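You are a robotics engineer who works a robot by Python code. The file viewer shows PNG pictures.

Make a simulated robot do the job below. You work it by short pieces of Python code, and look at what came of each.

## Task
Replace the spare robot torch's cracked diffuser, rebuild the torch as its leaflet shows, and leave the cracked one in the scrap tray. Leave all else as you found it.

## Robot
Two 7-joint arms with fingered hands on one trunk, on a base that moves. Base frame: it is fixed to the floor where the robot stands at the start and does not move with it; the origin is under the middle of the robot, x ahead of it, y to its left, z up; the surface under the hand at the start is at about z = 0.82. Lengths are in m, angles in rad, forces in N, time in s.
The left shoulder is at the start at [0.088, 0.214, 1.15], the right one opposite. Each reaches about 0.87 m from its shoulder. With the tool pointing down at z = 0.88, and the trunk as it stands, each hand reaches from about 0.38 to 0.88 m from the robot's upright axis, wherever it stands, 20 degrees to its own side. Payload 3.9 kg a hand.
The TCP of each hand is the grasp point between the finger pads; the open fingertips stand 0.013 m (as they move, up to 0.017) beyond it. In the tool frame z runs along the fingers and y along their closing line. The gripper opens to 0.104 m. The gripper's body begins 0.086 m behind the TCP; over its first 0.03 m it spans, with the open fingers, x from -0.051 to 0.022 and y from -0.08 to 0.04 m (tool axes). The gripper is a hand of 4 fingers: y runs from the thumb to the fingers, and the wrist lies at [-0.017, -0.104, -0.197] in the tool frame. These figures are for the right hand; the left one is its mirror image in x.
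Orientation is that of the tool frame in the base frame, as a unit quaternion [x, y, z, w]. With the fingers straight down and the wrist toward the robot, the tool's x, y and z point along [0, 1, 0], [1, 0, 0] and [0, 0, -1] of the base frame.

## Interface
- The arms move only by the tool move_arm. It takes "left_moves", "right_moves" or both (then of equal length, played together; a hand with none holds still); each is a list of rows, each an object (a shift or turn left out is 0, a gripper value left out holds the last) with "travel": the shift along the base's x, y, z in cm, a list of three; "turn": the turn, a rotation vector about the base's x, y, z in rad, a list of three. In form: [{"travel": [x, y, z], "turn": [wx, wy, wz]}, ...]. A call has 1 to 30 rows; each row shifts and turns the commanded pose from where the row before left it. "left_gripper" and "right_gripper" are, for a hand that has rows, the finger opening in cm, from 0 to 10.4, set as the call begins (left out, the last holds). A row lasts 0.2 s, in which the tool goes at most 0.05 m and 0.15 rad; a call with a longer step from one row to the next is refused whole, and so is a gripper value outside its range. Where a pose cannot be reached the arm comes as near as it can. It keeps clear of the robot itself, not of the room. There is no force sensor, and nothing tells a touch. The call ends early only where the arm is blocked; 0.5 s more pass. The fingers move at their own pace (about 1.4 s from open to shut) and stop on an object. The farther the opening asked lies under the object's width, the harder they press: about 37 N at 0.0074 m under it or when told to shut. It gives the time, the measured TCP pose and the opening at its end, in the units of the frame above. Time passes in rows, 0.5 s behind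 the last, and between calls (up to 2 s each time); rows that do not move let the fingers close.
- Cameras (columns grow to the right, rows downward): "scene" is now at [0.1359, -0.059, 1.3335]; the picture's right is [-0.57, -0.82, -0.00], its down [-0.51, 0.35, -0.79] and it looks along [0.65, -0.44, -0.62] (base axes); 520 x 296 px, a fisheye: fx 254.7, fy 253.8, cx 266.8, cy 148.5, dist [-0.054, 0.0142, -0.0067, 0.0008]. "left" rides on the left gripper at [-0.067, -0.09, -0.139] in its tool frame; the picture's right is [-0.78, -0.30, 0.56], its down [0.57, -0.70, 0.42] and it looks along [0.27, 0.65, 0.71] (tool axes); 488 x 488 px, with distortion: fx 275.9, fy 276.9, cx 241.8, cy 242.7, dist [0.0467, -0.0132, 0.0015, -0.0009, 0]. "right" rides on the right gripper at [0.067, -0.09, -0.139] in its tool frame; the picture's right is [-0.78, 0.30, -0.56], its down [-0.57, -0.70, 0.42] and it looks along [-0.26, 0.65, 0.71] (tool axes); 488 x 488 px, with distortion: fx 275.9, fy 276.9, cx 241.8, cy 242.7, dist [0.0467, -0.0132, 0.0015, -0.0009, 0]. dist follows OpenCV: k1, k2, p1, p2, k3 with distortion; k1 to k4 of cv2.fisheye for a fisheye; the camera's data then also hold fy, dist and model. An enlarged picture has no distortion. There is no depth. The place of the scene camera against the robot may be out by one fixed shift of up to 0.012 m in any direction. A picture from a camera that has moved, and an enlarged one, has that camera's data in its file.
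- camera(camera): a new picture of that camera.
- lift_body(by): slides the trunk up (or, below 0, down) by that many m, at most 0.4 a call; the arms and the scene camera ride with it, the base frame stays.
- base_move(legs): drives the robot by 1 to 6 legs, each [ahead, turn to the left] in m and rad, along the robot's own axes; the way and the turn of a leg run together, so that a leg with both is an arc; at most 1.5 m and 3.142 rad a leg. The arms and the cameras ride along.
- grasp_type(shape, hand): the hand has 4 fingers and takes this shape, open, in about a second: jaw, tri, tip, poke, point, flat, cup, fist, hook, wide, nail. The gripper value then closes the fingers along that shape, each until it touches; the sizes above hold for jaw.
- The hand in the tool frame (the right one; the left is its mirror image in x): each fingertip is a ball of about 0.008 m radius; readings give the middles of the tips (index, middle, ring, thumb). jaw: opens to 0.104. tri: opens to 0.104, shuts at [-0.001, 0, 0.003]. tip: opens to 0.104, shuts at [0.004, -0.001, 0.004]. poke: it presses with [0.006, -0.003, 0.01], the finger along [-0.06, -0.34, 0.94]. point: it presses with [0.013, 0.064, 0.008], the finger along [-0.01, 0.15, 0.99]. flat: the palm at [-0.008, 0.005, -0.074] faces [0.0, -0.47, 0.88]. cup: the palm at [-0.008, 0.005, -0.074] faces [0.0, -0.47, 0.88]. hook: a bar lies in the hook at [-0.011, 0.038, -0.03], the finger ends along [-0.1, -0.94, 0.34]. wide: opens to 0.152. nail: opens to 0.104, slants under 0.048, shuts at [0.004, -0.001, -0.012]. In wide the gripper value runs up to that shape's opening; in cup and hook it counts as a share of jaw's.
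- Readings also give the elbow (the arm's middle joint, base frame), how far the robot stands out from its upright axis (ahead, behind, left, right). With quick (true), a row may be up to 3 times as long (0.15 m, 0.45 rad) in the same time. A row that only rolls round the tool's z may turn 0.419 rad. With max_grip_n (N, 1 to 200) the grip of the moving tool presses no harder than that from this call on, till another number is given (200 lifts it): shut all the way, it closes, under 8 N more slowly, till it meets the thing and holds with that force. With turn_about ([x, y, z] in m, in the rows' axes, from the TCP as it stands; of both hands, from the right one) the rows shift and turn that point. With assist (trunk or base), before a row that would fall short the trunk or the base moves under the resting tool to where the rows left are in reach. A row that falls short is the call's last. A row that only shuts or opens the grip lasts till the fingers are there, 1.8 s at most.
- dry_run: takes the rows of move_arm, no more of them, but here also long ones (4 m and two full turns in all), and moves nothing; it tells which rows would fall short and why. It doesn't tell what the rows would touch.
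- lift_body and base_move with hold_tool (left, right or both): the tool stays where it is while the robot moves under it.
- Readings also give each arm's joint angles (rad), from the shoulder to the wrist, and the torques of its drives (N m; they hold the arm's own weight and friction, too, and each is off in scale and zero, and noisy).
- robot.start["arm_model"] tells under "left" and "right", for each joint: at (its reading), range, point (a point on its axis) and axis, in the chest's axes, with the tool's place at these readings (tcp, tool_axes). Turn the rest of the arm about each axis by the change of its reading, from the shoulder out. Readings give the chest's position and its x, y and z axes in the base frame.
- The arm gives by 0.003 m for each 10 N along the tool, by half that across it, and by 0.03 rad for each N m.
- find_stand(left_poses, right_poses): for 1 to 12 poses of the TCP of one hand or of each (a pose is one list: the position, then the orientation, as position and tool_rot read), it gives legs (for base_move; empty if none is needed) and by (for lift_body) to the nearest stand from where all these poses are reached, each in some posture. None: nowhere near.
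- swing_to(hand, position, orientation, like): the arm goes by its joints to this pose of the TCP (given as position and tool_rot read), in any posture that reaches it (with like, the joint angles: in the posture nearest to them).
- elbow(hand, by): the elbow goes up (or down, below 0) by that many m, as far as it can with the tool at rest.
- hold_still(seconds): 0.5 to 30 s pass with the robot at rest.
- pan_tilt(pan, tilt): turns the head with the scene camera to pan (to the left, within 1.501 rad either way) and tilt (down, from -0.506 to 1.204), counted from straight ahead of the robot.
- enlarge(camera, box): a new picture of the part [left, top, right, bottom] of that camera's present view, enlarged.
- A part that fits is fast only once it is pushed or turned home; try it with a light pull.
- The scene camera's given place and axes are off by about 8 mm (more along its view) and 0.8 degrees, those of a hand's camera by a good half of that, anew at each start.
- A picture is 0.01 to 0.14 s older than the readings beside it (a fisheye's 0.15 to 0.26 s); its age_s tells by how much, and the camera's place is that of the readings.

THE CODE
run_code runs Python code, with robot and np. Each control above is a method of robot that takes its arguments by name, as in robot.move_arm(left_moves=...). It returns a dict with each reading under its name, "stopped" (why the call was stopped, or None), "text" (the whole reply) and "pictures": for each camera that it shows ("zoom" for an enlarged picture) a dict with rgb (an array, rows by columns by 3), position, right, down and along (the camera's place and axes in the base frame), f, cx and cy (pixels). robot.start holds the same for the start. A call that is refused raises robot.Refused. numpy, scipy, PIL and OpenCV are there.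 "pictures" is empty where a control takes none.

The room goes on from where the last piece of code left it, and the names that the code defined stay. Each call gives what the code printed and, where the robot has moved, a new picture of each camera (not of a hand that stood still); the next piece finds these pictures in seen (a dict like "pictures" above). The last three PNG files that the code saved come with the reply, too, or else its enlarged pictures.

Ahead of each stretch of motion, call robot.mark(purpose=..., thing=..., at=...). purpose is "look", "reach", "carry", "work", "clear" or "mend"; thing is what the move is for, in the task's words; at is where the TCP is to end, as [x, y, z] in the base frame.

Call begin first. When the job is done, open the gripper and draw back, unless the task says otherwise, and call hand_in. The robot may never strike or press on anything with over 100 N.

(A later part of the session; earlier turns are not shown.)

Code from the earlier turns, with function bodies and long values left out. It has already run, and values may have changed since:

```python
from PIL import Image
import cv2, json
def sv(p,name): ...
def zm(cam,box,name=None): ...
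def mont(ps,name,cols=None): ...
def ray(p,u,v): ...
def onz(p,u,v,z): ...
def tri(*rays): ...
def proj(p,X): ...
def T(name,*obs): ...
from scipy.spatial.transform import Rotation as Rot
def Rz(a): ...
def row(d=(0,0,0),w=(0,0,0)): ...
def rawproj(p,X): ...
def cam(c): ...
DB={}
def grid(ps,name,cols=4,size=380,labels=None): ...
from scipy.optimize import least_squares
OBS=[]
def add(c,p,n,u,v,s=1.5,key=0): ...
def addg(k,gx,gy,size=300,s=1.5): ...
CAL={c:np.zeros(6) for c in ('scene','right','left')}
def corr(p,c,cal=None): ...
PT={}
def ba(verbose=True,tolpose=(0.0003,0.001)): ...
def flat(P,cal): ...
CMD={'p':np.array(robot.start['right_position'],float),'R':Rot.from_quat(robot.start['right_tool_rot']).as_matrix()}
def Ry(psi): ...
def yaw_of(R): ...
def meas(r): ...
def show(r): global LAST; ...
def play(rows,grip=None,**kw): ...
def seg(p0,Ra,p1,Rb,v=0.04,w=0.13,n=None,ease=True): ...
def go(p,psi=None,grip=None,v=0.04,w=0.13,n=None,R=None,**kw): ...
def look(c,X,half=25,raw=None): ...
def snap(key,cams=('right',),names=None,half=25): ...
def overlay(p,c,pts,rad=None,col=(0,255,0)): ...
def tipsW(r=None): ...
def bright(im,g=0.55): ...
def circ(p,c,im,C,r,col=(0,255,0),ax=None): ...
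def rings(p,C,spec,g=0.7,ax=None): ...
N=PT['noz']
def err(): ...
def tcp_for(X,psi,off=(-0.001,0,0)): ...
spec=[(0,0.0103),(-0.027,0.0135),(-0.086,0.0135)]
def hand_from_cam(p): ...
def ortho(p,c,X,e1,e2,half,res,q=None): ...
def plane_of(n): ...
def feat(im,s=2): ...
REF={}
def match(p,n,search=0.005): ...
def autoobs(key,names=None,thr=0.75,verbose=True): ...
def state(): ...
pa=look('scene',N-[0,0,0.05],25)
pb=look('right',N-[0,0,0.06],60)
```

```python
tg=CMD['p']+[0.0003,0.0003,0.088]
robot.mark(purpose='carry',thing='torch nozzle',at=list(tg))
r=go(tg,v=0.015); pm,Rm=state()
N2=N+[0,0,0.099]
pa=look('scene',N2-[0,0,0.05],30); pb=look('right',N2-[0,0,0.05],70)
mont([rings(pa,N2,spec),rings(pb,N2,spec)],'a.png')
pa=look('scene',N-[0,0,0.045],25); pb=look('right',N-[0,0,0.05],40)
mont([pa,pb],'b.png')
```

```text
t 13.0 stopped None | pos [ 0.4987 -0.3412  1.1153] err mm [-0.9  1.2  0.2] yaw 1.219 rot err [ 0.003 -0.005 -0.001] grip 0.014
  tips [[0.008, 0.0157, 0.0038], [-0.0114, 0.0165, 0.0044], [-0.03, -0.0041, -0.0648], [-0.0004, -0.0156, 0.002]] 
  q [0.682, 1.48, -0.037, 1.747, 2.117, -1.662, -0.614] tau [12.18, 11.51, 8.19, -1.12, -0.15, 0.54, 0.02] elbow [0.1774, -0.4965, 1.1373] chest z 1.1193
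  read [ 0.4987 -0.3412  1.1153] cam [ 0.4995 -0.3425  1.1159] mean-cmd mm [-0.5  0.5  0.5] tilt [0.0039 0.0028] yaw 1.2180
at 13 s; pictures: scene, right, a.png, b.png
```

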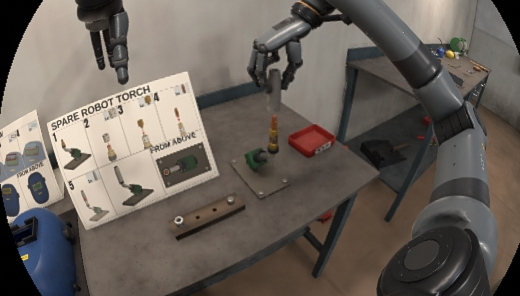

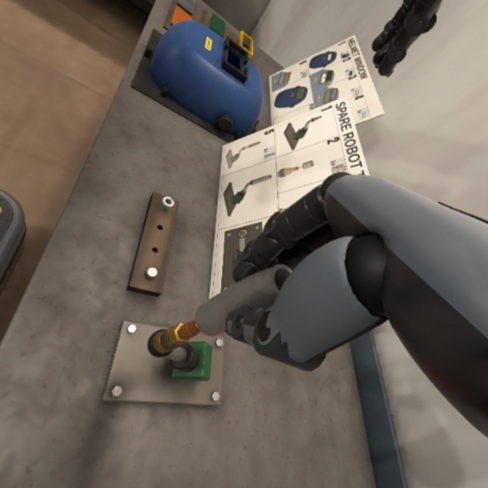

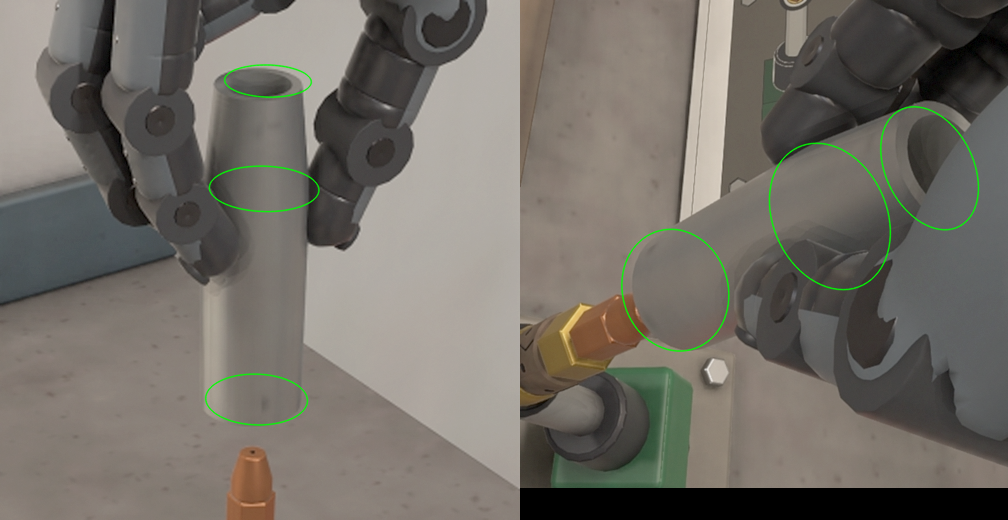

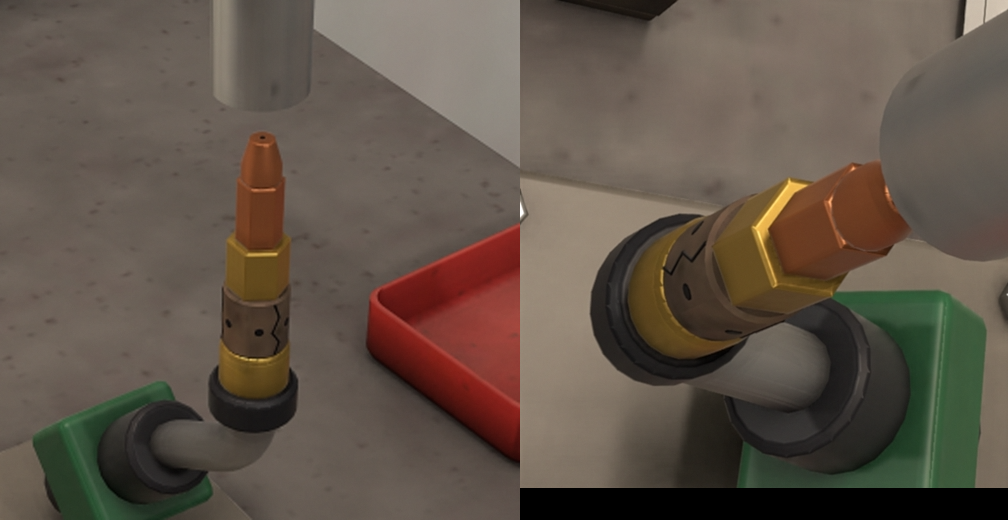

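```python
autoobs(5,names=['boltA','boltB','peg','h1','h2','lf0','lf3','lf4','bc2','bc3','bc4'],thr=0.8)
K=ba(tolpose=(0.0007,0.0012),verbose=False); print(CAL); print({k:PT[k] for k in ('noz','tiptop','peg','h1','h2','dif')}); print(K)
def rawcorr(p,c,dx):
    q=corr(p,c,{c:CAL[c]+dx}); return q
# per-picture localisation against the fixed landmarks
SREF={}
for o in OBS:
    if o[0]=='scene' and o[6]==0 and o[2] in ('boltA','boltB','peg','h1','h2','lf0','lf2','lf3','lf4','boltC'): SREF[o[2]]=o
def match2(p,n,search=0.005):
    c=p['cam']; o=(REF if c=='right' else SREF)[n]; e1,e2=plane_of(n); res=0.0001
    half={'boltA':0.0065,'boltB':0.0065,'peg':0.009,'h1':0.008,'h2':0.008}.get(n,0.012 if n.startswith('lf') else 0.0065)
    oo,d=ray(corr(o[1],c),o[3],o[4]); nn=np.cross(e1,e2); X0=oo+d*((PT[n]-oo)@nn)/(d@nn)
    if c=='scene': X0=PT[n]
    m=int(0.003/res)
    t=feat(ortho(o[1],c,X0,e1,e2,half+0.003,res))[m:-m,m:-m]; s=feat(ortho(p,c,PT[n],e1,e2,half+search+0.003,res))[m:-m,m:-m]
    M=cv2.matchTemplate(s,t,cv2.TM_CCOEFF_NORMED); _,sc,_,(i,j)=cv2.minMaxLoc(M); cc=(M.shape[0]-1)/2
    X=PT[n]+e1*(i-cc)*res+e2*(j-cc)*res
    return proj(corr(p,c),X),sc,X-PT[n]
DX={'scene':np.zeros(6),'right':np.zeros(6)}
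SKIP=set()
def localize(c,thr=0.85,verbose=True):
    raw=cam(c); ob=[]
    for n in (REF if c=='right' else SREF):
        if n in SKIP: continue
        p=look(c,PT[n],25,raw)
        if p is None: continue
        try: uv,sc,d=match2(p,n)
        except Exception as e: continue
        if sc>thr and 20<uv[0]<p['rgb'].shape[1]-20 and 20<uv[1]<p['rgb'].shape[0]-20: ob.append((p,n,uv))
    sg=(0.0008,0.0012) if c=='right' else (0.0007,0.0004)
    def f(x):
        r=[]
        for p,n,uv in ob: r+=list((proj(rawcorr(p,c,x),PT[n])-uv)/(1.5 if c=='right' else 0.6))
        return np.array(r+list(x[:3]/sg[0])+list(x[3:]/sg[1]))
    s=least_squares(f,np.zeros(6),x_scale=0.001,loss='soft_l1',f_scale=2); DX[c]=s.x
    if verbose: print(' loc',c,[o[1] for o in ob],'dx mm/mrad',np.round(s.x*1000,1),'rms',np.round(np.sqrt(np.mean(s.fun**2)),2))
    return s.x
def shot(c,X,half):
    p=look(c,X,half); q=rawcorr(p,c,DX[c]); return q
localize('right');localize('scene')
SA=shot('scene',N-[0,0,0.02],16); SB=shot('scene',N-[0,0,0.065],16); RA=shot('right',N-[0,0,0.045],34)
def up(p,k=2):
    q=dict(p); im=np.asarray(p['rgb']).astype(np.uint8); q['rgb']=cv2.resize(im,None,fx=k,fy=k,interpolation=cv2.INTER_CUBIC); q['f']=p['f']*k; q['cx']=(p['cx']+0.5)*k-0.5; q['cy']=(p['cy']+0.5)*k-0.5; return q
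def poly(q,im,P,col=(0,255,0),closed=False):
    pts=np.array([proj(q,X) for X in P]); cv2.polylines(im,[(pts*16).astype(np.int32)],closed,col,1,cv2.LINE_AA,4)
def basis(ax):
    ax=np.array(ax,float); ax/=np.linalg.norm(ax); e1=np.cross([0,1.,0],ax); e1/=np.linalg.norm(e1); return e1,np.cross(ax,e1),ax
def draw(q,C,spec,ax=(0,0,1),g=0.75,im=None,col=(0,255,0)):
    if im is None: im=bright(q['rgb'],g).copy()
    e1,e2,a=basis(ax)
    for s in spec:
        if len(s)==2: t=np.linspace(0,2*np.pi,61); r=s[1]
        else: t=s[2]+np.arange(7)*np.pi/3; r=s[1]/np.cos(np.pi/6)
        poly(q,im,[np.array(C)+a*s[0]+r*(np.cos(b)*e1+np.sin(b)*e2) for b in t],col)
    return im
def ruler(q,xy,zs,r=0.0,g=0.75):
    im=bright(q['rgb'],g).copy(); d=q['position'][:2]-np.array(xy); d/=np.linalg.norm(d)
    for z in zs:
        uv=proj(q,[*(np.array(xy)+d*r),z]); cv2.line(im,(int(uv[0])-4,int(round(uv[1]))),(int(uv[0])+4,int(round(uv[1]))),(0,255,0),1)
    return im
Image.fromarray(np.hstack([bright(up(SA)['rgb'],0.75),bright(up(SB)['rgb'],0.75)])).save('a.png')
Image.fromarray(bright(up(RA)['rgb'],0.75)).save('b.png')
```

```text
boltA 0.98 [ 1.2 -0.8  0. ]; boltB 0.94 [ 1. -1.  0.]; peg 0.98 [ 1.2 -0.5  0. ]; h1 0.97 [ 1.5 -0.2  0. ]; h2 0.96 [ 1.4 -0.4  0. ]; lf0 0.77 [ 1.  -1.3  1.7]; lf3 0.99 [ 1.  -1.4  1.8]; lf4 0.99 [ 1.  -1.3  1.7]; bc2 0.75 [ 2.1 -0.6  0. ]; bc3 0.98 [1.6 0.2 0. ]; bc4 0.95 [1.6 0.2 0. ]; 
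{'scene': array([ 0.0103,  0.0035,  0.0132, -0.0067,  0.0049, -0.0093]), 'right': array([-0.0023, -0.0003, -0.0021,  0.0009, -0.0052, -0.0094]), 'left': array([-0.0011, -0.002 ,  0.005 ,  0.0021, -0.0063,  0.0009])}
{'noz': array([ 0.5004, -0.3431,  1.0484]), 'tiptop': array([ 0.5006, -0.343 ,  1.0453]), 'peg': array([ 0.5021, -0.2232,  0.8558]), 'h1': array([ 0.5027, -0.1334,  0.8424]), 'h2': array([ 0.5024, -0.1784,  0.8424]), 'dif': array([ 0.5029, -0.0887,  0.8616])}
{('left', 0): array([-0.    , -0.0001,  0.0001,  0.    , -0.0001,  0.    ]), ('right', 0): array([ 0.0001,  0.0002, -0.0001, -0.0001, -0.0002, -0.    ]), ('right', 1): array([ 0.0007, -0.    , -0.0002,  0.0002,  0.0004, -0.0003]), ('right', 2): array([-0.0004,  0.    , -0.0013,  0.0013, -0.0004, -0.0012]), ('right', 3): array([ 0.0002,  0.0006,  0.0005, -0.0004,  0.0005, -0.0005]), ('right', 4): array([-0.0001, -0.0005,  0.0002, -0.002 ,  0.0009,  0.0049]), ('right', 5): array([-0.0005, -0.0003,  0.0006,  0.0008, -0.0014, -0.0009])}
 loc right ['boltA', 'boltB', 'peg', 'h2', 'h1', 'lf3', 'lf4', 'bc3', 'bc4'] dx mm/mrad [-0.6 -0.3  0.6  0.7 -1.3 -0.8] rms 0.43
 loc scene ['lf0', 'lf2', 'lf3', 'lf4', 'boltA', 'boltB', 'peg', 'h2', 'h1', 'boltC'] dx mm/mrad [ 0.  -0.1 -0.2  0.   0.   0. ] rms 0.15
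at 13 s; pictures: b.png
```

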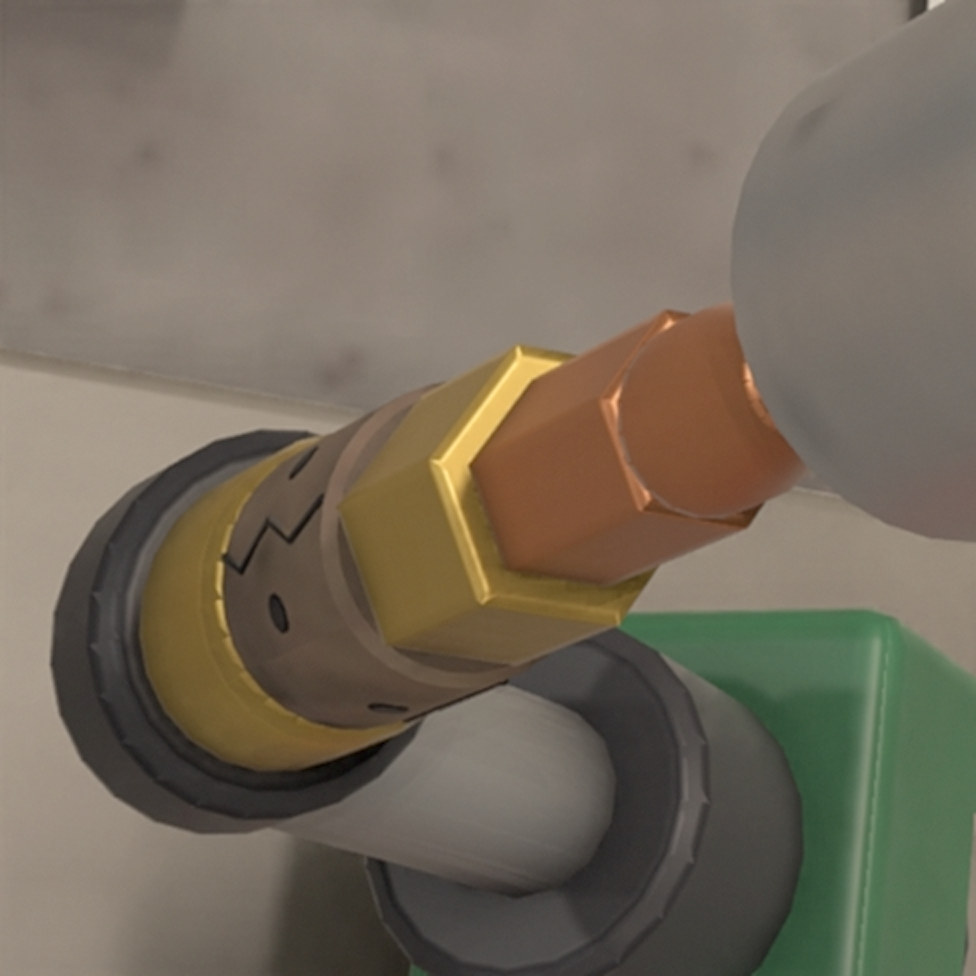

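```python
AX=np.array([0.5005,-0.3431]); A0=np.array([*AX,0])
RAu=up(RA)
# hex corners of holder top and tip top edge in the hand picture
def hexfit(q,pts,z0):
    def f(x):
        r=[]
        for k,(u,v) in pts:
            b=x[2]+k*np.pi/3; r+=list(proj(q,A0+[x[1]/np.cos(np.pi/6)*np.cos(b),x[1]/np.cos(np.pi/6)*np.sin(b),x[0]])-[u,v])
        return r
    best=min((least_squares(f,[z0,0.007,a],x_scale=[0.001,0.001,0.1]) for a in np.arange(0,6.3,1)),key=lambda s:s.cost)
    print(best.x,np.round(best.fun,1)); return best.x
hexfit(RAu,[(0,(520,346)),(1,(432,463)),(2,(482,605)),(3,(620,627))],1.0)
hexfit(RAu,[(1,(340,508)),(2,(388,650))],0.99)
hexfit(RAu,[(0,(668,310)),(1,(600,402)),(2,(640,511)),(3,(747,528))],1.03)
hexfit(RAu,[(1,(471,466)),(2,(507,570)),(3,(606,586))],1.01)
stack=[(1.0453,0.0035),(1.031,0.006),(1.011,0.006),(1.011,0.0085),(0.995,0.0105),(0.976,0.0105),(0.9625,0.0107),(0.9625,0.014)]
Image.fromarray(np.hstack([draw(SA,A0,stack),draw(SB,A0,stack),cv2.resize(draw(RA,A0,stack),(520,520))])).save('a.png')
```

```text
[1.013  0.0079 2.1133] [-7.4 -5.8 -3.9 -5.1 -0.  -4.7 -0.2 -8.8]
[0.9982 0.0081 2.1431] [-5.2 -0.7  3.1 -3.8]
[1.0327 0.0058 2.1154] [-7.4 -4.2 -2.1 -5.   1.1 -3.7 -0.5 -5.7]
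[1.0132 0.0058 2.1217] [-5.5 -2.5 -0.8 -2.   1.8 -5.3]
at 13 s; pictures: a.png
```

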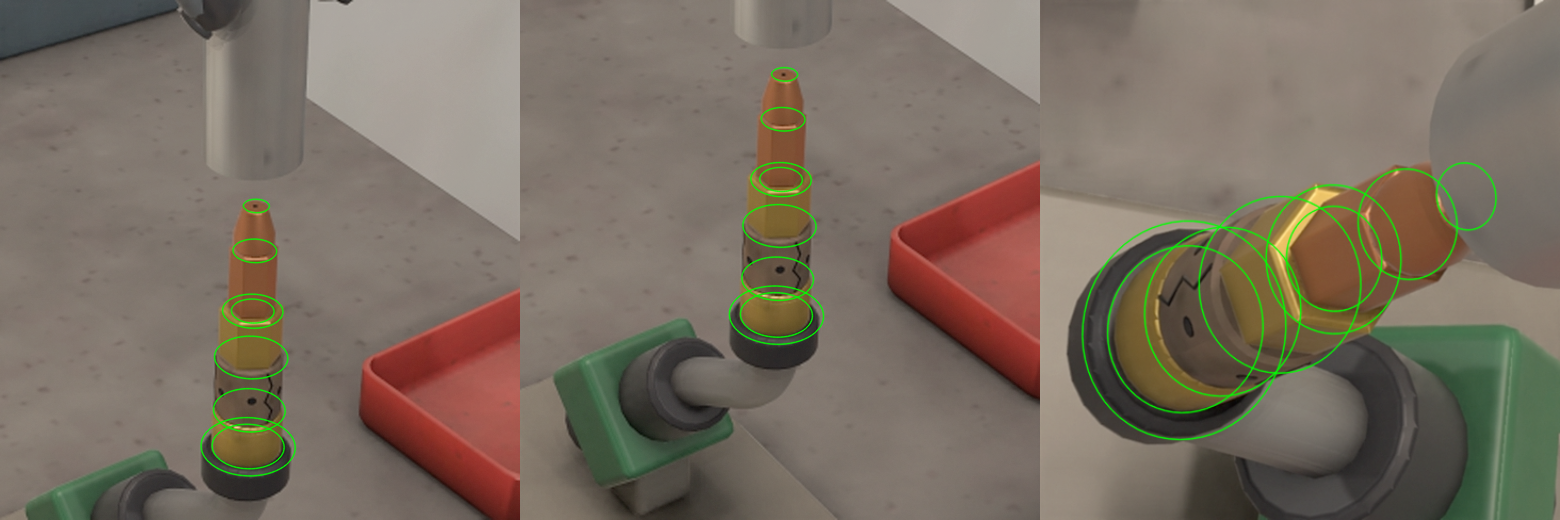

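```python
def edge_refine(q,uv,n,w=8,sig=1.0):
    im=cv2.GaussianBlur(np.asarray(q['rgb']).astype(np.float32),(0,0),sig); t=np.array([-n[1],n[0]])
    s=np.arange(-w,w+0.01,0.25); acc=0
    for k in (-2,-1,0,1,2):
        P=np.array(uv)[None]+s[:,None]*np.array(n)[None]+k*t
        acc=acc+cv2.remap(im,P[None,:,0].astype(np.float32),P[None,:,1].astype(np.float32),cv2.INTER_CUBIC)[0]
    g=np.linalg.norm(np.gradient(acc/5,axis=0),axis=1)*4; i=np.argmax(g[2:-2])+2
    return np.array(uv)+s[i]*np.array(n),g[i]
def fitrev(obs,C0,ax0=(0,0,1),free_ax=True,prior_ax=0.1,verbose=True,zprior=None):
    # obs: (picture,u,v,kind,dz,r)   kind: 'side' tangent to a cylinder, 'rim' on a circle, 'pt' on the axis
    def un(x): 
        a=np.array([x[3],x[4],1.]); return x[:3],a/np.linalg.norm(a)
    def f(x):
        C,a=un(x); r=[]
        for q,u,v,kind,dz,rad in obs:
            o,d=ray(q,u,v)
            if kind=='side':
                n=np.cross(a,d); n/=np.linalg.norm(n); e=abs((o-C)@n)-rad; r.append(e*q['f']/np.linalg.norm(o-C))
            elif kind=='rim':
                e1,e2,_=basis(a); t=np.linspace(0,2*np.pi,721); W=C+a*dz+rad*(np.cos(t)[:,None]*e1+np.sin(t)[:,None]*e2)-q['position']
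                z=W@q['along']; P=np.stack([q['cx']+q['f']*(W@q['right'])/z,q['cy']+q['f']*(W@q['down'])/z],1)
                i=np.argmin(((P[:-1]-[u,v])**2).sum(1)); tg=P[i+1]-P[i-1 if i else -2]; nn=np.array([tg[1],-tg[0]])/np.linalg.norm(tg)
                if nn@(P[i]-P.mean(0))<0: nn=-nn
                r.append((np.array([u,v])-P[i])@nn)
            else: r+=list(proj(q,C+a*dz)-[u,v])
        r+=list((x[3:5]-np.array(ax0[:2])/ax0[2])/(prior_ax if free_ax else 1e-5))+list((x[:3]-C0)/0.05)
        if zprior: r.append((x[2]-zprior[0])/zprior[1])
        return np.array(r)
    s=least_squares(f,np.r_[C0,np.array(ax0[:2])/ax0[2]],x_scale=[0.001]*3+[0.02]*2,loss='soft_l1',f_scale=1.5)
    C,a=un(s.x)
    if verbose:
        sd=np.sqrt(np.diag(np.linalg.inv(s.jac.T@s.jac))); print(' fit C',C,'axis',a,'sd',np.round(sd*1000,2),'res',np.round(s.fun[:-5],1))
    return C,a
NA=shot('scene',N2-[0,0,0.045],30); NB=shot('right',N2-[0,0,0.045],66)
Image.fromarray(bright(up(NA)['rgb'],0.9)).save('a.png'); Image.fromarray(bright(up(NB)['rgb'],0.75)).save('b.png')
```

```text
at 13 s; pictures: a.png, b.png
```

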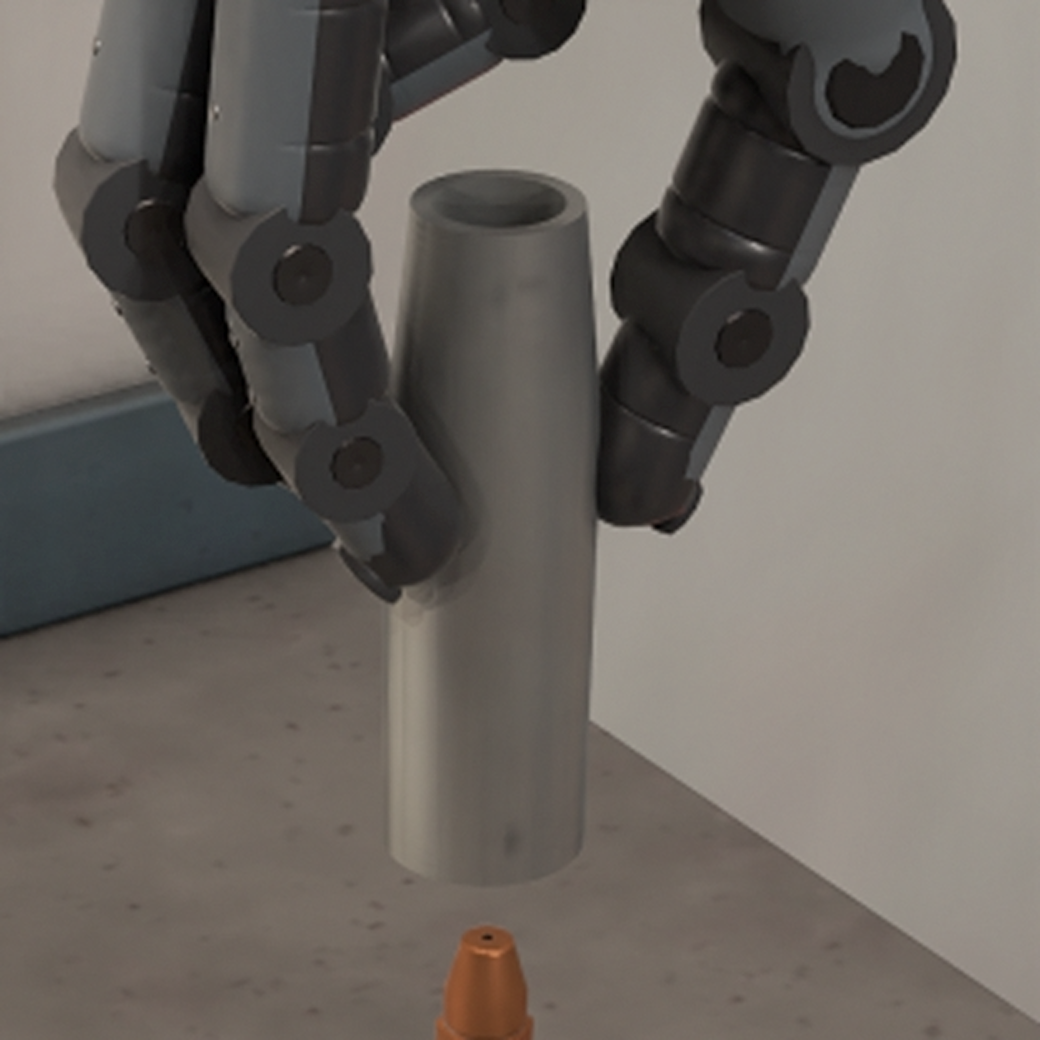

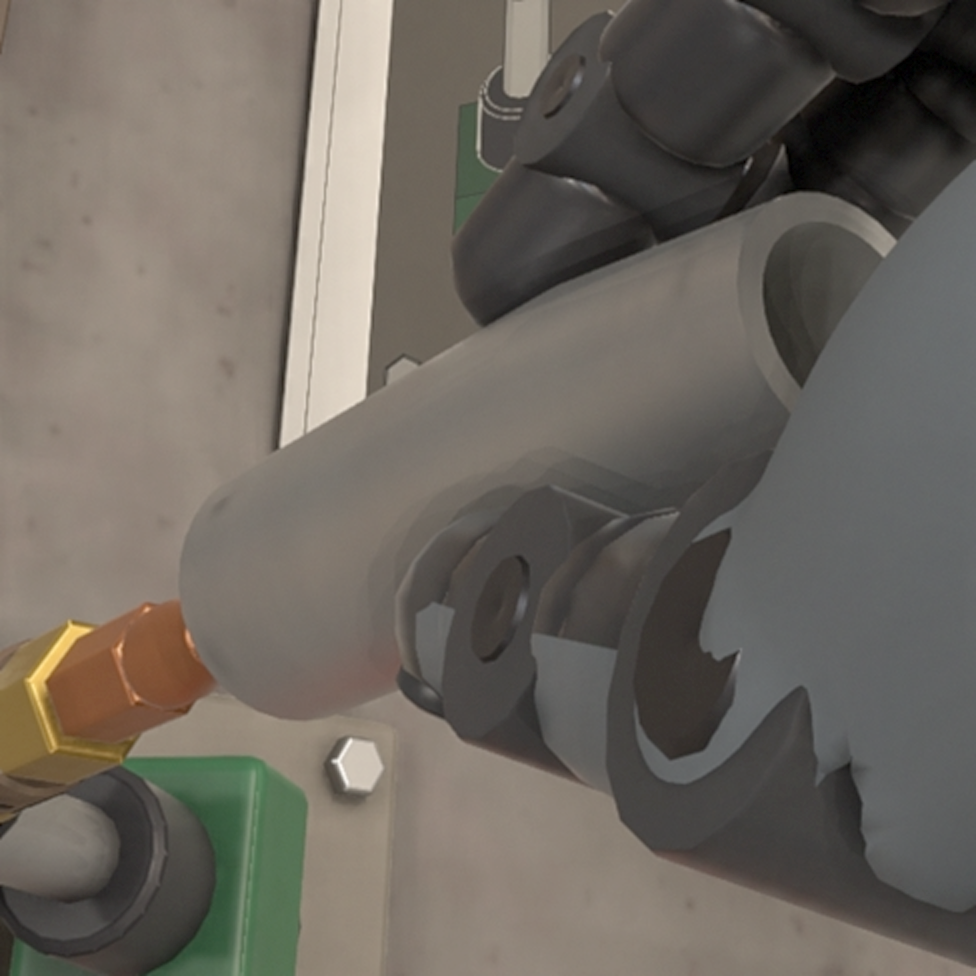

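```python
a,b=up(NA),up(NB)
for L,rr in ((0.085,0.013),(0.086,0.013),(0.084,0.013),(0.085,0.0132)):
    ob=[(a,411,203,'rim',L,0.0103),(a,587,204,'rim',L,0.0103),(a,499,170,'rim',L,0.0103),(a,499,236,'rim',L,0.0103),
        (a,386,640,'side',0,rr),(a,388,830,'side',0,rr),(a,594,600,'side',0,rr),(a,588,740,'side',0,rr),(a,583,840,'side',0,rr),(a,485,886,'rim',0,rr),
        (b,280,448,'side',0,rr),(b,368,397,'side',0,rr),(b,480,328,'side',0,rr),(b,360,706,'side',0,rr),(b,179,580,'rim',0,rr),(b,215,680,'rim',0,rr),(b,290,719,'rim',0,rr),(b,210,497,'rim',0,rr),
        (b,800,193,'rim',L,0.0103),(b,738,270,'rim',L,0.0103),(b,790,410,'rim',L,0.0103),(b,880,226,'rim',L,0.0103)]
    C,ax=fitrev(ob,N2-[0,0,0.086])
print(proj(a,PT['tiptop']))
def handpose():
    p=rawcorr(cam('right'),'right',DX['right']); 
    q=corr(p,'right',{'right':np.zeros(6)})
    # undo the mount error, keep the per-picture correction
    raw=cam('right'); u=corr(raw,'right',{'right':DX['right']})
    return hand_from_cam(u)
hp,hR=handpose(); print(hp,hR[:,2],yaw_of(hR),hp-CMD['p'])
```

```text
fit C [ 0.5008 -0.3423  1.0621] axis [0.0095 0.0176 0.9998] sd [0.09 0.07 0.16 2.48 1.66] res [-3.8  7.2 -2.1  3.1  1.2  0.6  2.4  0.6 -1.5  7.6  2.3  0.9  2.1  5.
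 -1.2  0.8  1.2 -0.2 -0.6 -6.2 -1.1  5.6]
 fit C [ 0.5009 -0.3422  1.0615] axis [0.0059 0.0144 0.9999] sd [0.09 0.07 0.11 2.16 1.31] res [-0.8  5.9 -5.1  5.9  0.9 -0.6  2.6  1.4 -0.2  3.5  2.6  1.2  2.5  5.1
 -2.7 -0.9  0.5 -0.4 -0.9 -4.7 -0.4  3.7]
 fit C [ 0.5005 -0.3423  1.0629] axis [0.0145 0.0201 0.9997] sd [0.09 0.09 0.11 2.34 1.67] res [-6.   8.8 -0.2  1.7  1.8  2.2  2.1 -0.6 -3.2 12.4  1.7  0.4  1.9  5.3
  0.3  2.9  2.3 -0.4 -0.2 -6.  -0.8  6.5]
 fit C [ 0.5009 -0.3423  1.0623] axis [0.0073 0.016  0.9998] sd [0.08 0.06 0.14 2.07 1.42] res [-2.1  6.5 -4.1  4.9 -0.4 -1.5  1.  -0.5 -2.3  8.6  1.4 -0.   1.2  2.5
 -0.8  0.7 -0.6 -0.6 -0.2 -4.7 -0.7  4.5]
[488.3937 936.6475]
[ 0.4991 -0.3419  1.1153] [ 0.0026  0.0021 -1.    ] 1.218689351239056 [-0.0006  0.0005  0.0002]
at 13 s; pictures: none, as the robot has not moved
```

```python
from scipy.interpolate import BSpline
def curve(P,psi=None,v=0.04,w=0.13,R=None,rspan=(0,1),vend=0.3):
    P=np.array([CMD['p']]+[np.array(x,float) for x in P]); k=min(3,len(P)-1); n=len(P)
    kn=np.r_[np.zeros(k),np.linspace(0,1,n-k+1),np.ones(k)]
    C=BSpline(kn,P,k)(np.linspace(0,1,400)); s=np.r_[0,np.cumsum(np.linalg.norm(np.diff(C,axis=0),axis=1))]
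    Rb=R if R is not None else (Ry(psi) if psi is not None else CMD['R'])
    rv=Rot.from_matrix(Rb@CMD['R'].T).as_rotvec()
    m=int(np.ceil(1.35*max(s[-1]/v,np.linalg.norm(rv)/w/(rspan[1]-rspan[0]))))
    t=np.linspace(0,1,m+1); u=vend*t+(1-vend)*(3*t**2-2*t**3)
    X=np.stack([np.interp(u*s[-1],s,C[:,i]) for i in range(3)],1)
    a=np.clip((u-rspan[0])/(rspan[1]-rspan[0]),0,1)
    return [row(d,rv*b) for d,b in zip(np.diff(X,axis=0),np.diff(a))]
def dry(rows):
    r=robot.dry_run(right_moves=rows); print('dry:',r['right hand would fall short'] if 'right hand would fall short' in r else r['text'][:200]); return r
nb_t=hR.T@(np.array([0.501,-0.3422,1.0613])-hp); nax_t=hR.T@np.array([0.004,0.012,1.0]); print(nb_t,nax_t)
def upright(ax_t,psi):
    R=Ry(psi); a=R@ax_t; a/=np.linalg.norm(a); w=np.cross(a,[0,0,1.]); return Rot.from_rotvec(w).as_matrix()@R
Rg=upright(nax_t,0.25)
tg=PT['peg']+[0,0,0.008]-Rg@nb_t
rows=curve([CMD['p']+[0,0.07,0.005],[tg[0],tg[1],1.10],[tg[0],tg[1],1.0],tg],R=Rg,rspan=(0,0.7)); print(len(rows),tg); dry(rows)
robot.mark(purpose='carry',thing='torch nozzle',at=list(tg))
r=play(rows); state()
SKIP={'peg'}
localize('right');localize('scene'); hp,hR=handpose(); C=hp+hR@nb_t; print('nozzle bottom',C,'peg',PT['peg'],'axis',hR@nax_t)
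NA=shot('scene',C+[0,0,0.02],25); NB=shot('right',C,50)
sp=[(0,0.0132),(0.0865,0.0106)]
Image.fromarray(np.hstack([draw(NA,C,sp,hR@nax_t,im=draw(NA,PT['peg'],[(0,0.009),(-0.0134,0.009)],col=(255,0,0))),cv2.resize(draw(NB,C,sp,hR@nax_t,im=draw(NB,PT['peg'],[(0,0.009),(-0.0134,0.009)],col=(255,0,0))),(520,520))])).save('a.png')
```

```text
[-0.0019  0.0002  0.054 ] [-0.0012  0.0155 -0.9999]
15 [ 0.5006 -0.2216  0.9177]
dry: every row is in reach
right fingertips at the last pose, as now bent (base frame): [[0.513, -0.21, 0.914], [0.519, -0.228, 0.914], [0.502, -0.252, 0.982], [0.484, -0.225, 0.915]]
t 16.4 stopped None | pos [ 0.5    -0.2209  0.9196] err mm [-0.6  0.7  1.9] yaw 0.253 rot err [-0.001  0.001  0.003] grip 0.0139
  tips [[0.008, 0.0157, 0.0038], [-0.0104, 0.0159, 0.0041], [-0.03, -0.0041, -0.0648], [0.0014, -0.0174, 0.0021]] 
  q [0.417, 1.548, -0.52, 2.436, 0.97, -1.033, 0.908] tau [9.7, 9.1, 8.86, 0.18, -1.16, 0.52, 0.03] elbow [0.1436, -0.5076, 1.1168] chest z 1.1158
  read [ 0.5    -0.2209  0.9196] cam [ 0.5012 -0.2204  0.9196] mean-cmd mm [-0.   1.   1.9] tilt [0.0138 0.0026] yaw 0.2526
 loc right ['h2', 'h1', 'lf0', 'lf3', 'lf4', 'bc3'] dx mm/mrad [ 0.6  1.   0.1 -0.8 -0.2 -0.1] rms 0.49
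 loc scene ['lf0', 'lf3', 'lf4', 'boltA', 'h2', 'h1'] dx mm/mrad [-0.   0.1  0.1 -0.  -0.  -0. ] rms 0.17
nozzle bottom [ 0.5022 -0.2231  0.8654] peg [ 0.5021 -0.2232  0.8558] axis [ 0.0024 -0.0003  1.    ]
at 16 s; pictures: scene, right, a.png
```

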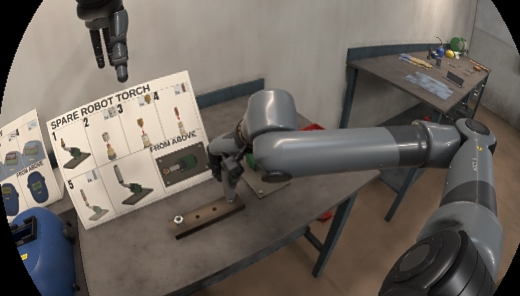

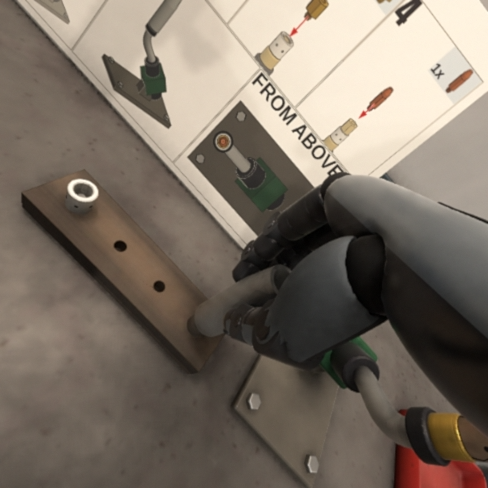

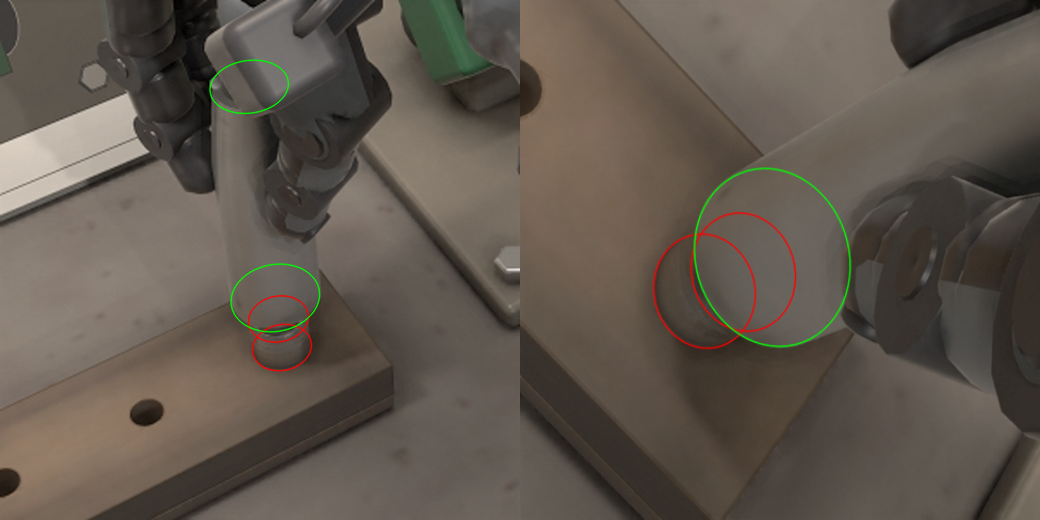

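```python
autoobs(6,names=['boltA','boltB','h1','h2','lf0','lf3','lf4','bc1','bc3','bc4'],thr=0.8)
DB[(6,'right','dif')]=look('right',PT['dif'],25)
tg=CMD['p']+[0,0,-0.0245]
robot.mark(purpose='carry',thing='torch nozzle',at=list(tg))
r=go(tg,v=0.008); state()
localize('right');localize('scene'); hp,hR=handpose(); C=hp+hR@nb_t; print('nozzle bottom',C)
NA=shot('scene',C+[0,0,0.02],25); NB=shot('right',C,50)
Image.fromarray(np.hstack([draw(NA,C,sp,hR@nax_t),cv2.resize(draw(NB,C,sp,hR@nax_t),(520,520)),cv2.resize(DB[(6,'right','dif')]['rgb'],(520,520))])).save('a.png')
```

```text
boltA 0.61 [0.5 0.6 0. ]; boltB 0.63 [0.4 0.7 0. ]; h1 0.89 [0.4 1.2 0. ]; h2 0.86 [0.4 1.3 0. ]; lf0 1.00 [0.3 1.3 0.4]; lf3 0.99 [0.2 1.2 0.4]; lf4 0.99 [0.2 1.2 0.4]; bc1 0.53 [0.6 2.1 0. ]; bc3 0.97 [0.5 1.3 0. ]; bc4 0.69 [0.3 4.  0. ]; 
t 17.8 stopped None | pos [ 0.4989 -0.2223  0.8941] err mm [-1.7 -0.7  0.9] yaw 0.251 rot err [-0.001 -0.002  0.001] grip 0.0139
  tips [[0.0078, 0.0147, 0.0049], [-0.0104, 0.0159, 0.0041], [-0.03, -0.0041, -0.0648], [-0.0005, -0.0169, 0.0016]] 
  q [0.377, 1.513, -0.564, 2.421, 0.878, -1.007, 0.916] tau [8.66, 8.56, 6.88, 0.11, -0.94, 0.26, -0.04] elbow [0.1423, -0.5032, 1.1035] chest z 1.1159
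  read [ 0.4989 -0.2223  0.8941] cam [ 0.5    -0.2225  0.8951] mean-cmd mm [-1.1 -0.8  1.4] tilt [0.0157 0.001 ] yaw 0.2511
 loc right ['h2', 'h1', 'lf0', 'lf3', 'lf4'] dx mm/mrad [ 0.8 -0.2  0.   0.2  0.1  0.2] rms 0.38
 loc scene ['lf0', 'lf3', 'lf4', 'boltA', 'h2', 'h1'] dx mm/mrad [-0.  -0.   0.2 -0.   0.   0. ] rms 0.18
nozzle bottom [ 0.502  -0.2246  0.8418]
at 18 s; pictures: scene, right, a.png
```

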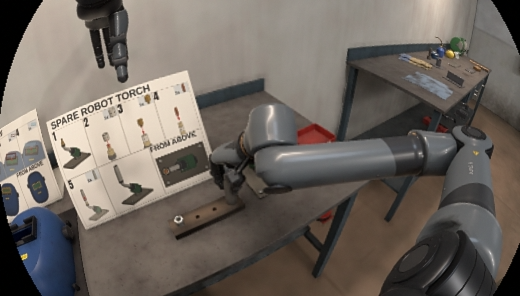

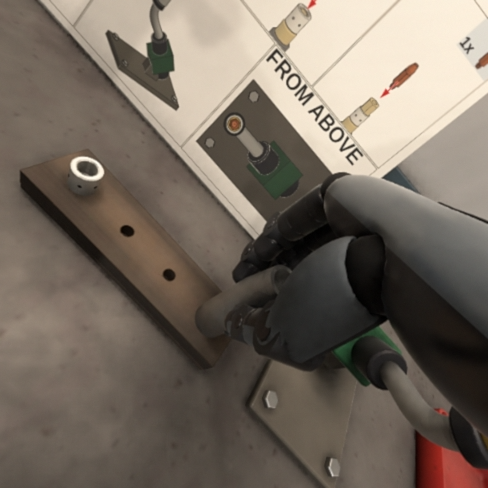

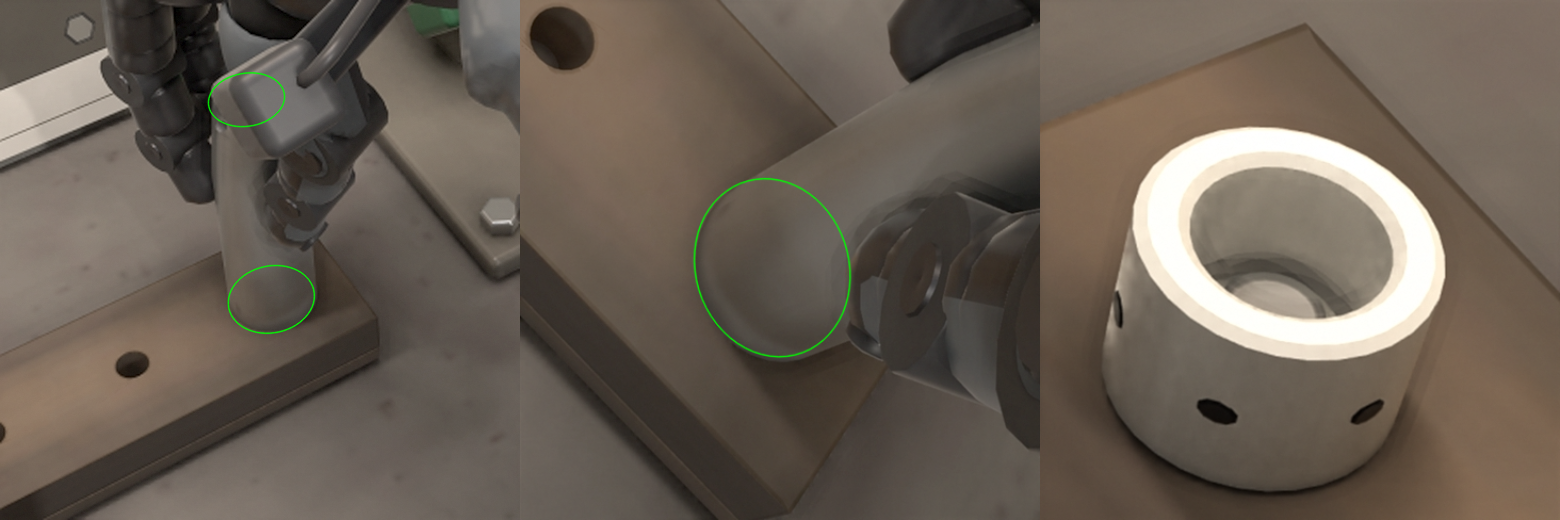

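```python
NOZ_PARK=dict(hp=hp.copy(),hR=hR.copy(),cmd=CMD['p'].copy())
add('right',DB[(6,'right','dif')],'dif',(1289-1040)*488/520,243*488/520,3,6)
def Rlin(Ra,Rb): return Rot.from_matrix(Rb@Ra.T).as_rotvec()
base=[row((0,0,0.17)),row(np.array([*AX,1.075])-CMD['p']-[0,0,0.17],Rlin(CMD['R'],Ry(-1.0))),row((0,0,-0.047))]
dry(base+[row(w=(0,0,-0.1))]*20)
dry(base+[row(w=(0,0,-1.2)),row(w=(0,0,2.5)),row(w=(0,0,2.5))]+[row(w=(0,0,0.1))]*12)
```

```text
dry: row 20, 21, 22, 23 (row 20: joint 3, 7 at its end (1 is at the shoulder); short by 0.001 m and 0.105 rad; another posture of the arm reaches the last pose; with assist the robot looks for a place from which the rows are in reach)
dry: row 16, 17, 18 (row 16: joint 6, 7 at its end (1 is at the shoulder); short by 0.001 m and 0.14 rad; another posture of the arm reaches the last pose; with assist the robot looks for a place from which the rows are in reach)
at 18 s; pictures: scene
```

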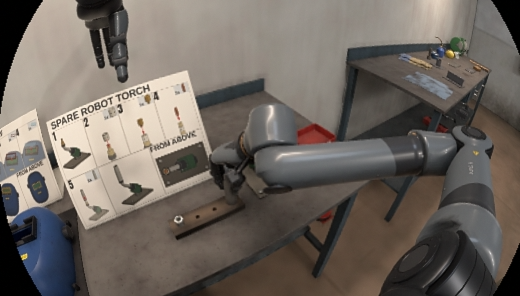

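```python
robot.mark(purpose='clear',thing='torch nozzle',at=list(CMD['p']+[0,0,0.06]))
r=play([row()],grip=0.044)
PSI0=0.541-2*np.pi/3
tg=tcp_for([*AX,1.072],PSI0)
p=CMD['p']
rows=curve([p+[0,0,0.06],p+[0,0,0.13],[p[0],p[1]-0.01,1.10],[tg[0],tg[1]+0.03,1.10],tg],PSI0,rspan=(0.25,0.97)); print(len(rows)); dry(rows)
robot.mark(purpose='reach',thing='contact tip',at=list(tg))
r=play(rows); state()
```

```text
t 19.2 stopped None | pos [ 0.4993 -0.2221  0.8936] err mm [-1.3 -0.5  0.4] yaw 0.251 rot err [-0.004  0.001  0.001] grip 0.0452
  tips [[0.0106, 0.0298, 0.0038], [-0.0103, 0.03, 0.003], [-0.0303, -0.0073, -0.0548], [0.0, -0.0315, 0.0028]] 
  q [0.375, 1.513, -0.564, 2.421, 0.878, -1.007, 0.916] tau [9.8, 8.57, 7.63, 0.79, -1.15, 0.4, -0.01] elbow [0.1462, -0.506, 1.1023] chest z 1.1158
27
dry: every row is in reach
right fingertips at the last pose, as now bent (base frame): [[0.511, -0.373, 1.068], [0.49, -0.373, 1.069], [0.47, -0.336, 1.127], [0.5, -0.312, 1.069]]
t 24.9 stopped None | pos [ 0.5    -0.342   1.0733] err mm [-1.5  1.1  1.3] yaw -1.549 rot err [ 0.    -0.004  0.005] grip 0.0451
  tips [[0.0094, 0.0304, 0.0029], [-0.0103, 0.03, 0.003], [-0.0297, -0.0069, -0.0546], [0.0, -0.0315, 0.0028]] 
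  q [1.883, 1.546, -1.604, 2.129, 1.548, -1.993, 2.379] tau [11.58, 2.16, 7.97, -3.49, -1.36, -0.45, -0.08] elbow [0.2023, -0.4582, 1.2527] chest z 1.1183
  read [ 0.5    -0.342   1.0733] cam [ 0.5016 -0.3415  1.0731] mean-cmd mm [-0.7  1.3  1.2] tilt [0.0043 0.0015] yaw -1.5495
at 25 s; pictures: scene, right
```

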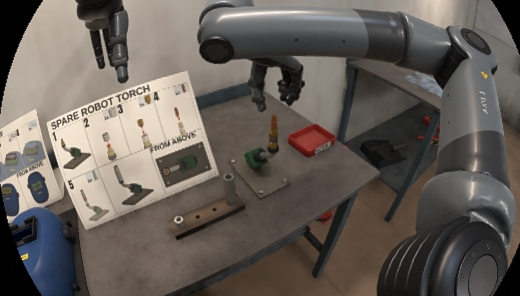

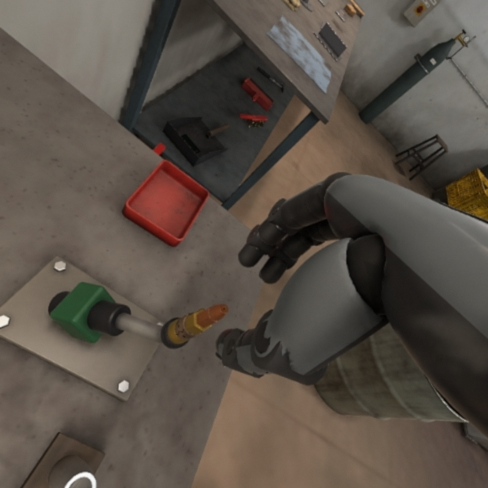

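```python
SKIP={'peg','bc1','bc2'}
ks=snap(7,names=['tiptop','boltA','boltB','boltC','boltD'],half=16)
DB[(7,'right','stack')]=look('right',[*AX,1.015],40); ks.append((7,'right','stack'))
grid([DB[k] for k in ks],'a.png',3,488,ks)
for k in ks[:-1]: print(k,proj(corr(DB[k],'right'),PT[k[2]]))
```

```text
(7, 'right', 'tiptop') [248.838  245.6242]
(7, 'right', 'boltA') [248.0573 238.6549]
(7, 'right', 'boltB') [235.9125 249.6701]
(7, 'right', 'boltC') [ 54.4309 243.6684]
(7, 'right', 'boltD') [249.5089 249.0158]
at 25 s; pictures: a.png
```

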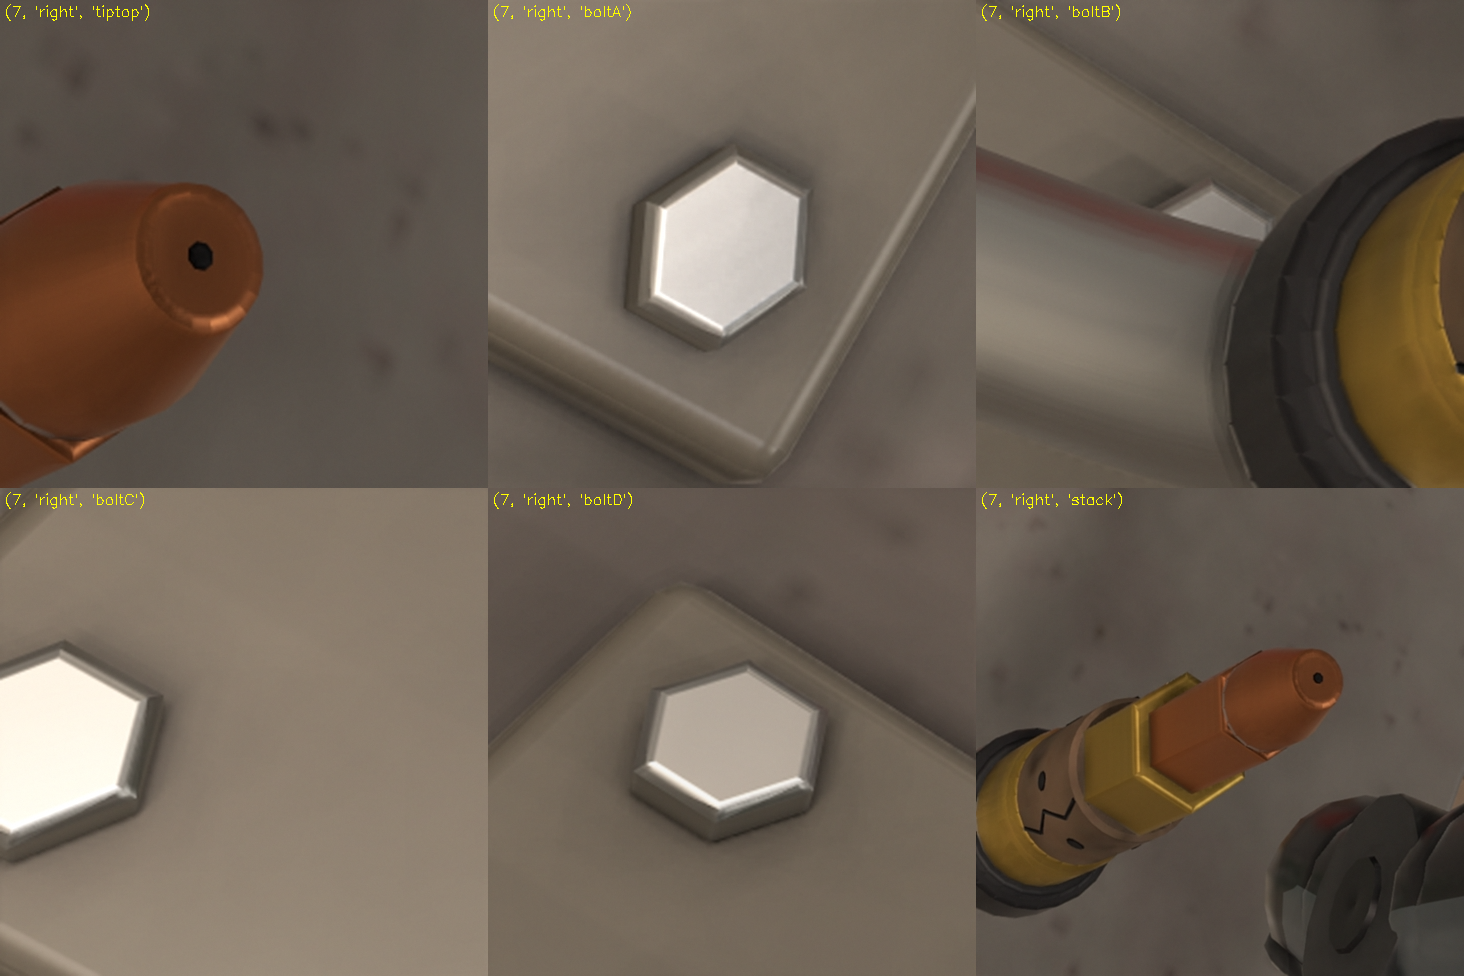

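```python
add('right',DB[(7,'right','tiptop')],'tiptop',200,255.5,2.5,7)
add('right',DB[(7,'right','boltA')],'boltA',729-488,247,2.5,7)
add('right',DB[(7,'right','boltC')],'boltC',36,741-488,4,7)
add('right',DB[(7,'right','boltD')],'boltD',733-488,735-488,2.5,7)
K=ba(tolpose=(0.0007,0.0012)); 
for k in K: print(k,np.round(K[k]*1000,1))
```

```text
cost 37.301212030577865 379
scene [ 0.0095  0.0048  0.0129 -0.0049  0.0055 -0.0101] [0.0019 0.002  0.0015 0.0034 0.0033 0.0021]
right [-0.002  -0.0003 -0.0017  0.0008 -0.0061 -0.0095] [0.0005 0.0005 0.0007 0.0019 0.0016 0.0022]
left [-0.0014 -0.0018  0.0053  0.002  -0.0063  0.0005] [0.0022 0.0023 0.0019 0.0047 0.0048 0.0034]
bc1 [ 0.4773 -0.2479  0.8418] [0.0005 0.0005 0.0011]
bc2 [ 0.5269 -0.2481  0.8418] [0.0005 0.0004 0.0011]
bc3 [ 0.5281 -0.0639  0.842 ] [0.0009 0.0008 0.0011]
bc4 [ 0.4786 -0.0636  0.8419] [0.0009 0.0009 0.0011]
boltA [ 0.496  -0.3045  0.8363] [0.0004 0.0004 0.0012]
boltB [ 0.4958 -0.3805  0.8364] [0.0005 0.0004 0.0012]
boltC [ 0.6381 -0.3057  0.8363] [0.0007 0.0006 0.0012]
boltD [ 0.6377 -0.3817  0.8364] [0.0007 0.0006 0.0012]
dif [ 0.503  -0.0882  0.8609] [0.0008 0.0008 0.0012]
h1 [ 0.5028 -0.1331  0.8419] [0.0007 0.0007 0.0011]
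h2 [ 0.5026 -0.1781  0.8417] [0.0006 0.0005 0.0011]
lf0 [ 0.6685 -0.0953  0.9175] [0.001  0.0009 0.001 ]
lf1 [ 0.6676 -0.2319  0.9175] [0.001  0.0007 0.0012]
lf2 [ 0.6277 -0.2312  0.8471] [0.0008 0.0006 0.0012]
lf3 [ 0.6283 -0.0949  0.8477] [0.001  0.0008 0.0012]
lf4 [ 0.6483 -0.1109  0.8825] [0.0009 0.0008 0.0011]
noz [ 0.5011 -0.3429  1.0477] [0.0006 0.0003 0.0008]
peg [ 0.5023 -0.223   0.8552] [0.0005 0.0005 0.0011]
tiptop [ 0.5018 -0.3427  1.0439] [0.0004 0.0003 0.0007]
res right lf2 0 [2.7 0.8]
('left', 0) [-0.  -0.1  0.1  0.  -0.1  0. ]
('right', 0) [ 0.   0.  -0.3 -0.  -0.  -0.2]
('right', 1) [ 0.9 -0.2 -0.2  0.2  0.  -0.2]
('right', 2) [-0.7  0.2 -1.3  1.8  0.  -1.1]
('right', 3) [ 0.1  0.5  0.5 -0.3  0.5 -0.4]
('right', 4) [-0.2 -0.5  0.2 -1.9  0.9  5.1]
('right', 5) [-0.6 -0.3  0.5  0.8 -1.2 -0.7]
('right', 6) [ 0.1  0.8  0.1 -0.6 -0.2 -0.2]
('right', 7) [ 0.4 -0.4  0.1  0.1 -0.3 -0.1]
at 25 s; pictures: none, as the robot has not moved
```

```python
def recal(q_old,c,key):
    pass
q7=rawcorr(DB[(7,'right','stack')],'right',K[('right',7)])
raw5=DB[(5,'right','raw')]; q5=dict(RAu); t=rawcorr(raw5,'right',K[('right',5)])
for k in ('position','right','down','along'): q5[k]=t[k]
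Image.fromarray(bright(up(q7)['rgb'],0.75)).save('a.png')
```

```text
at 25 s; pictures: a.png
```

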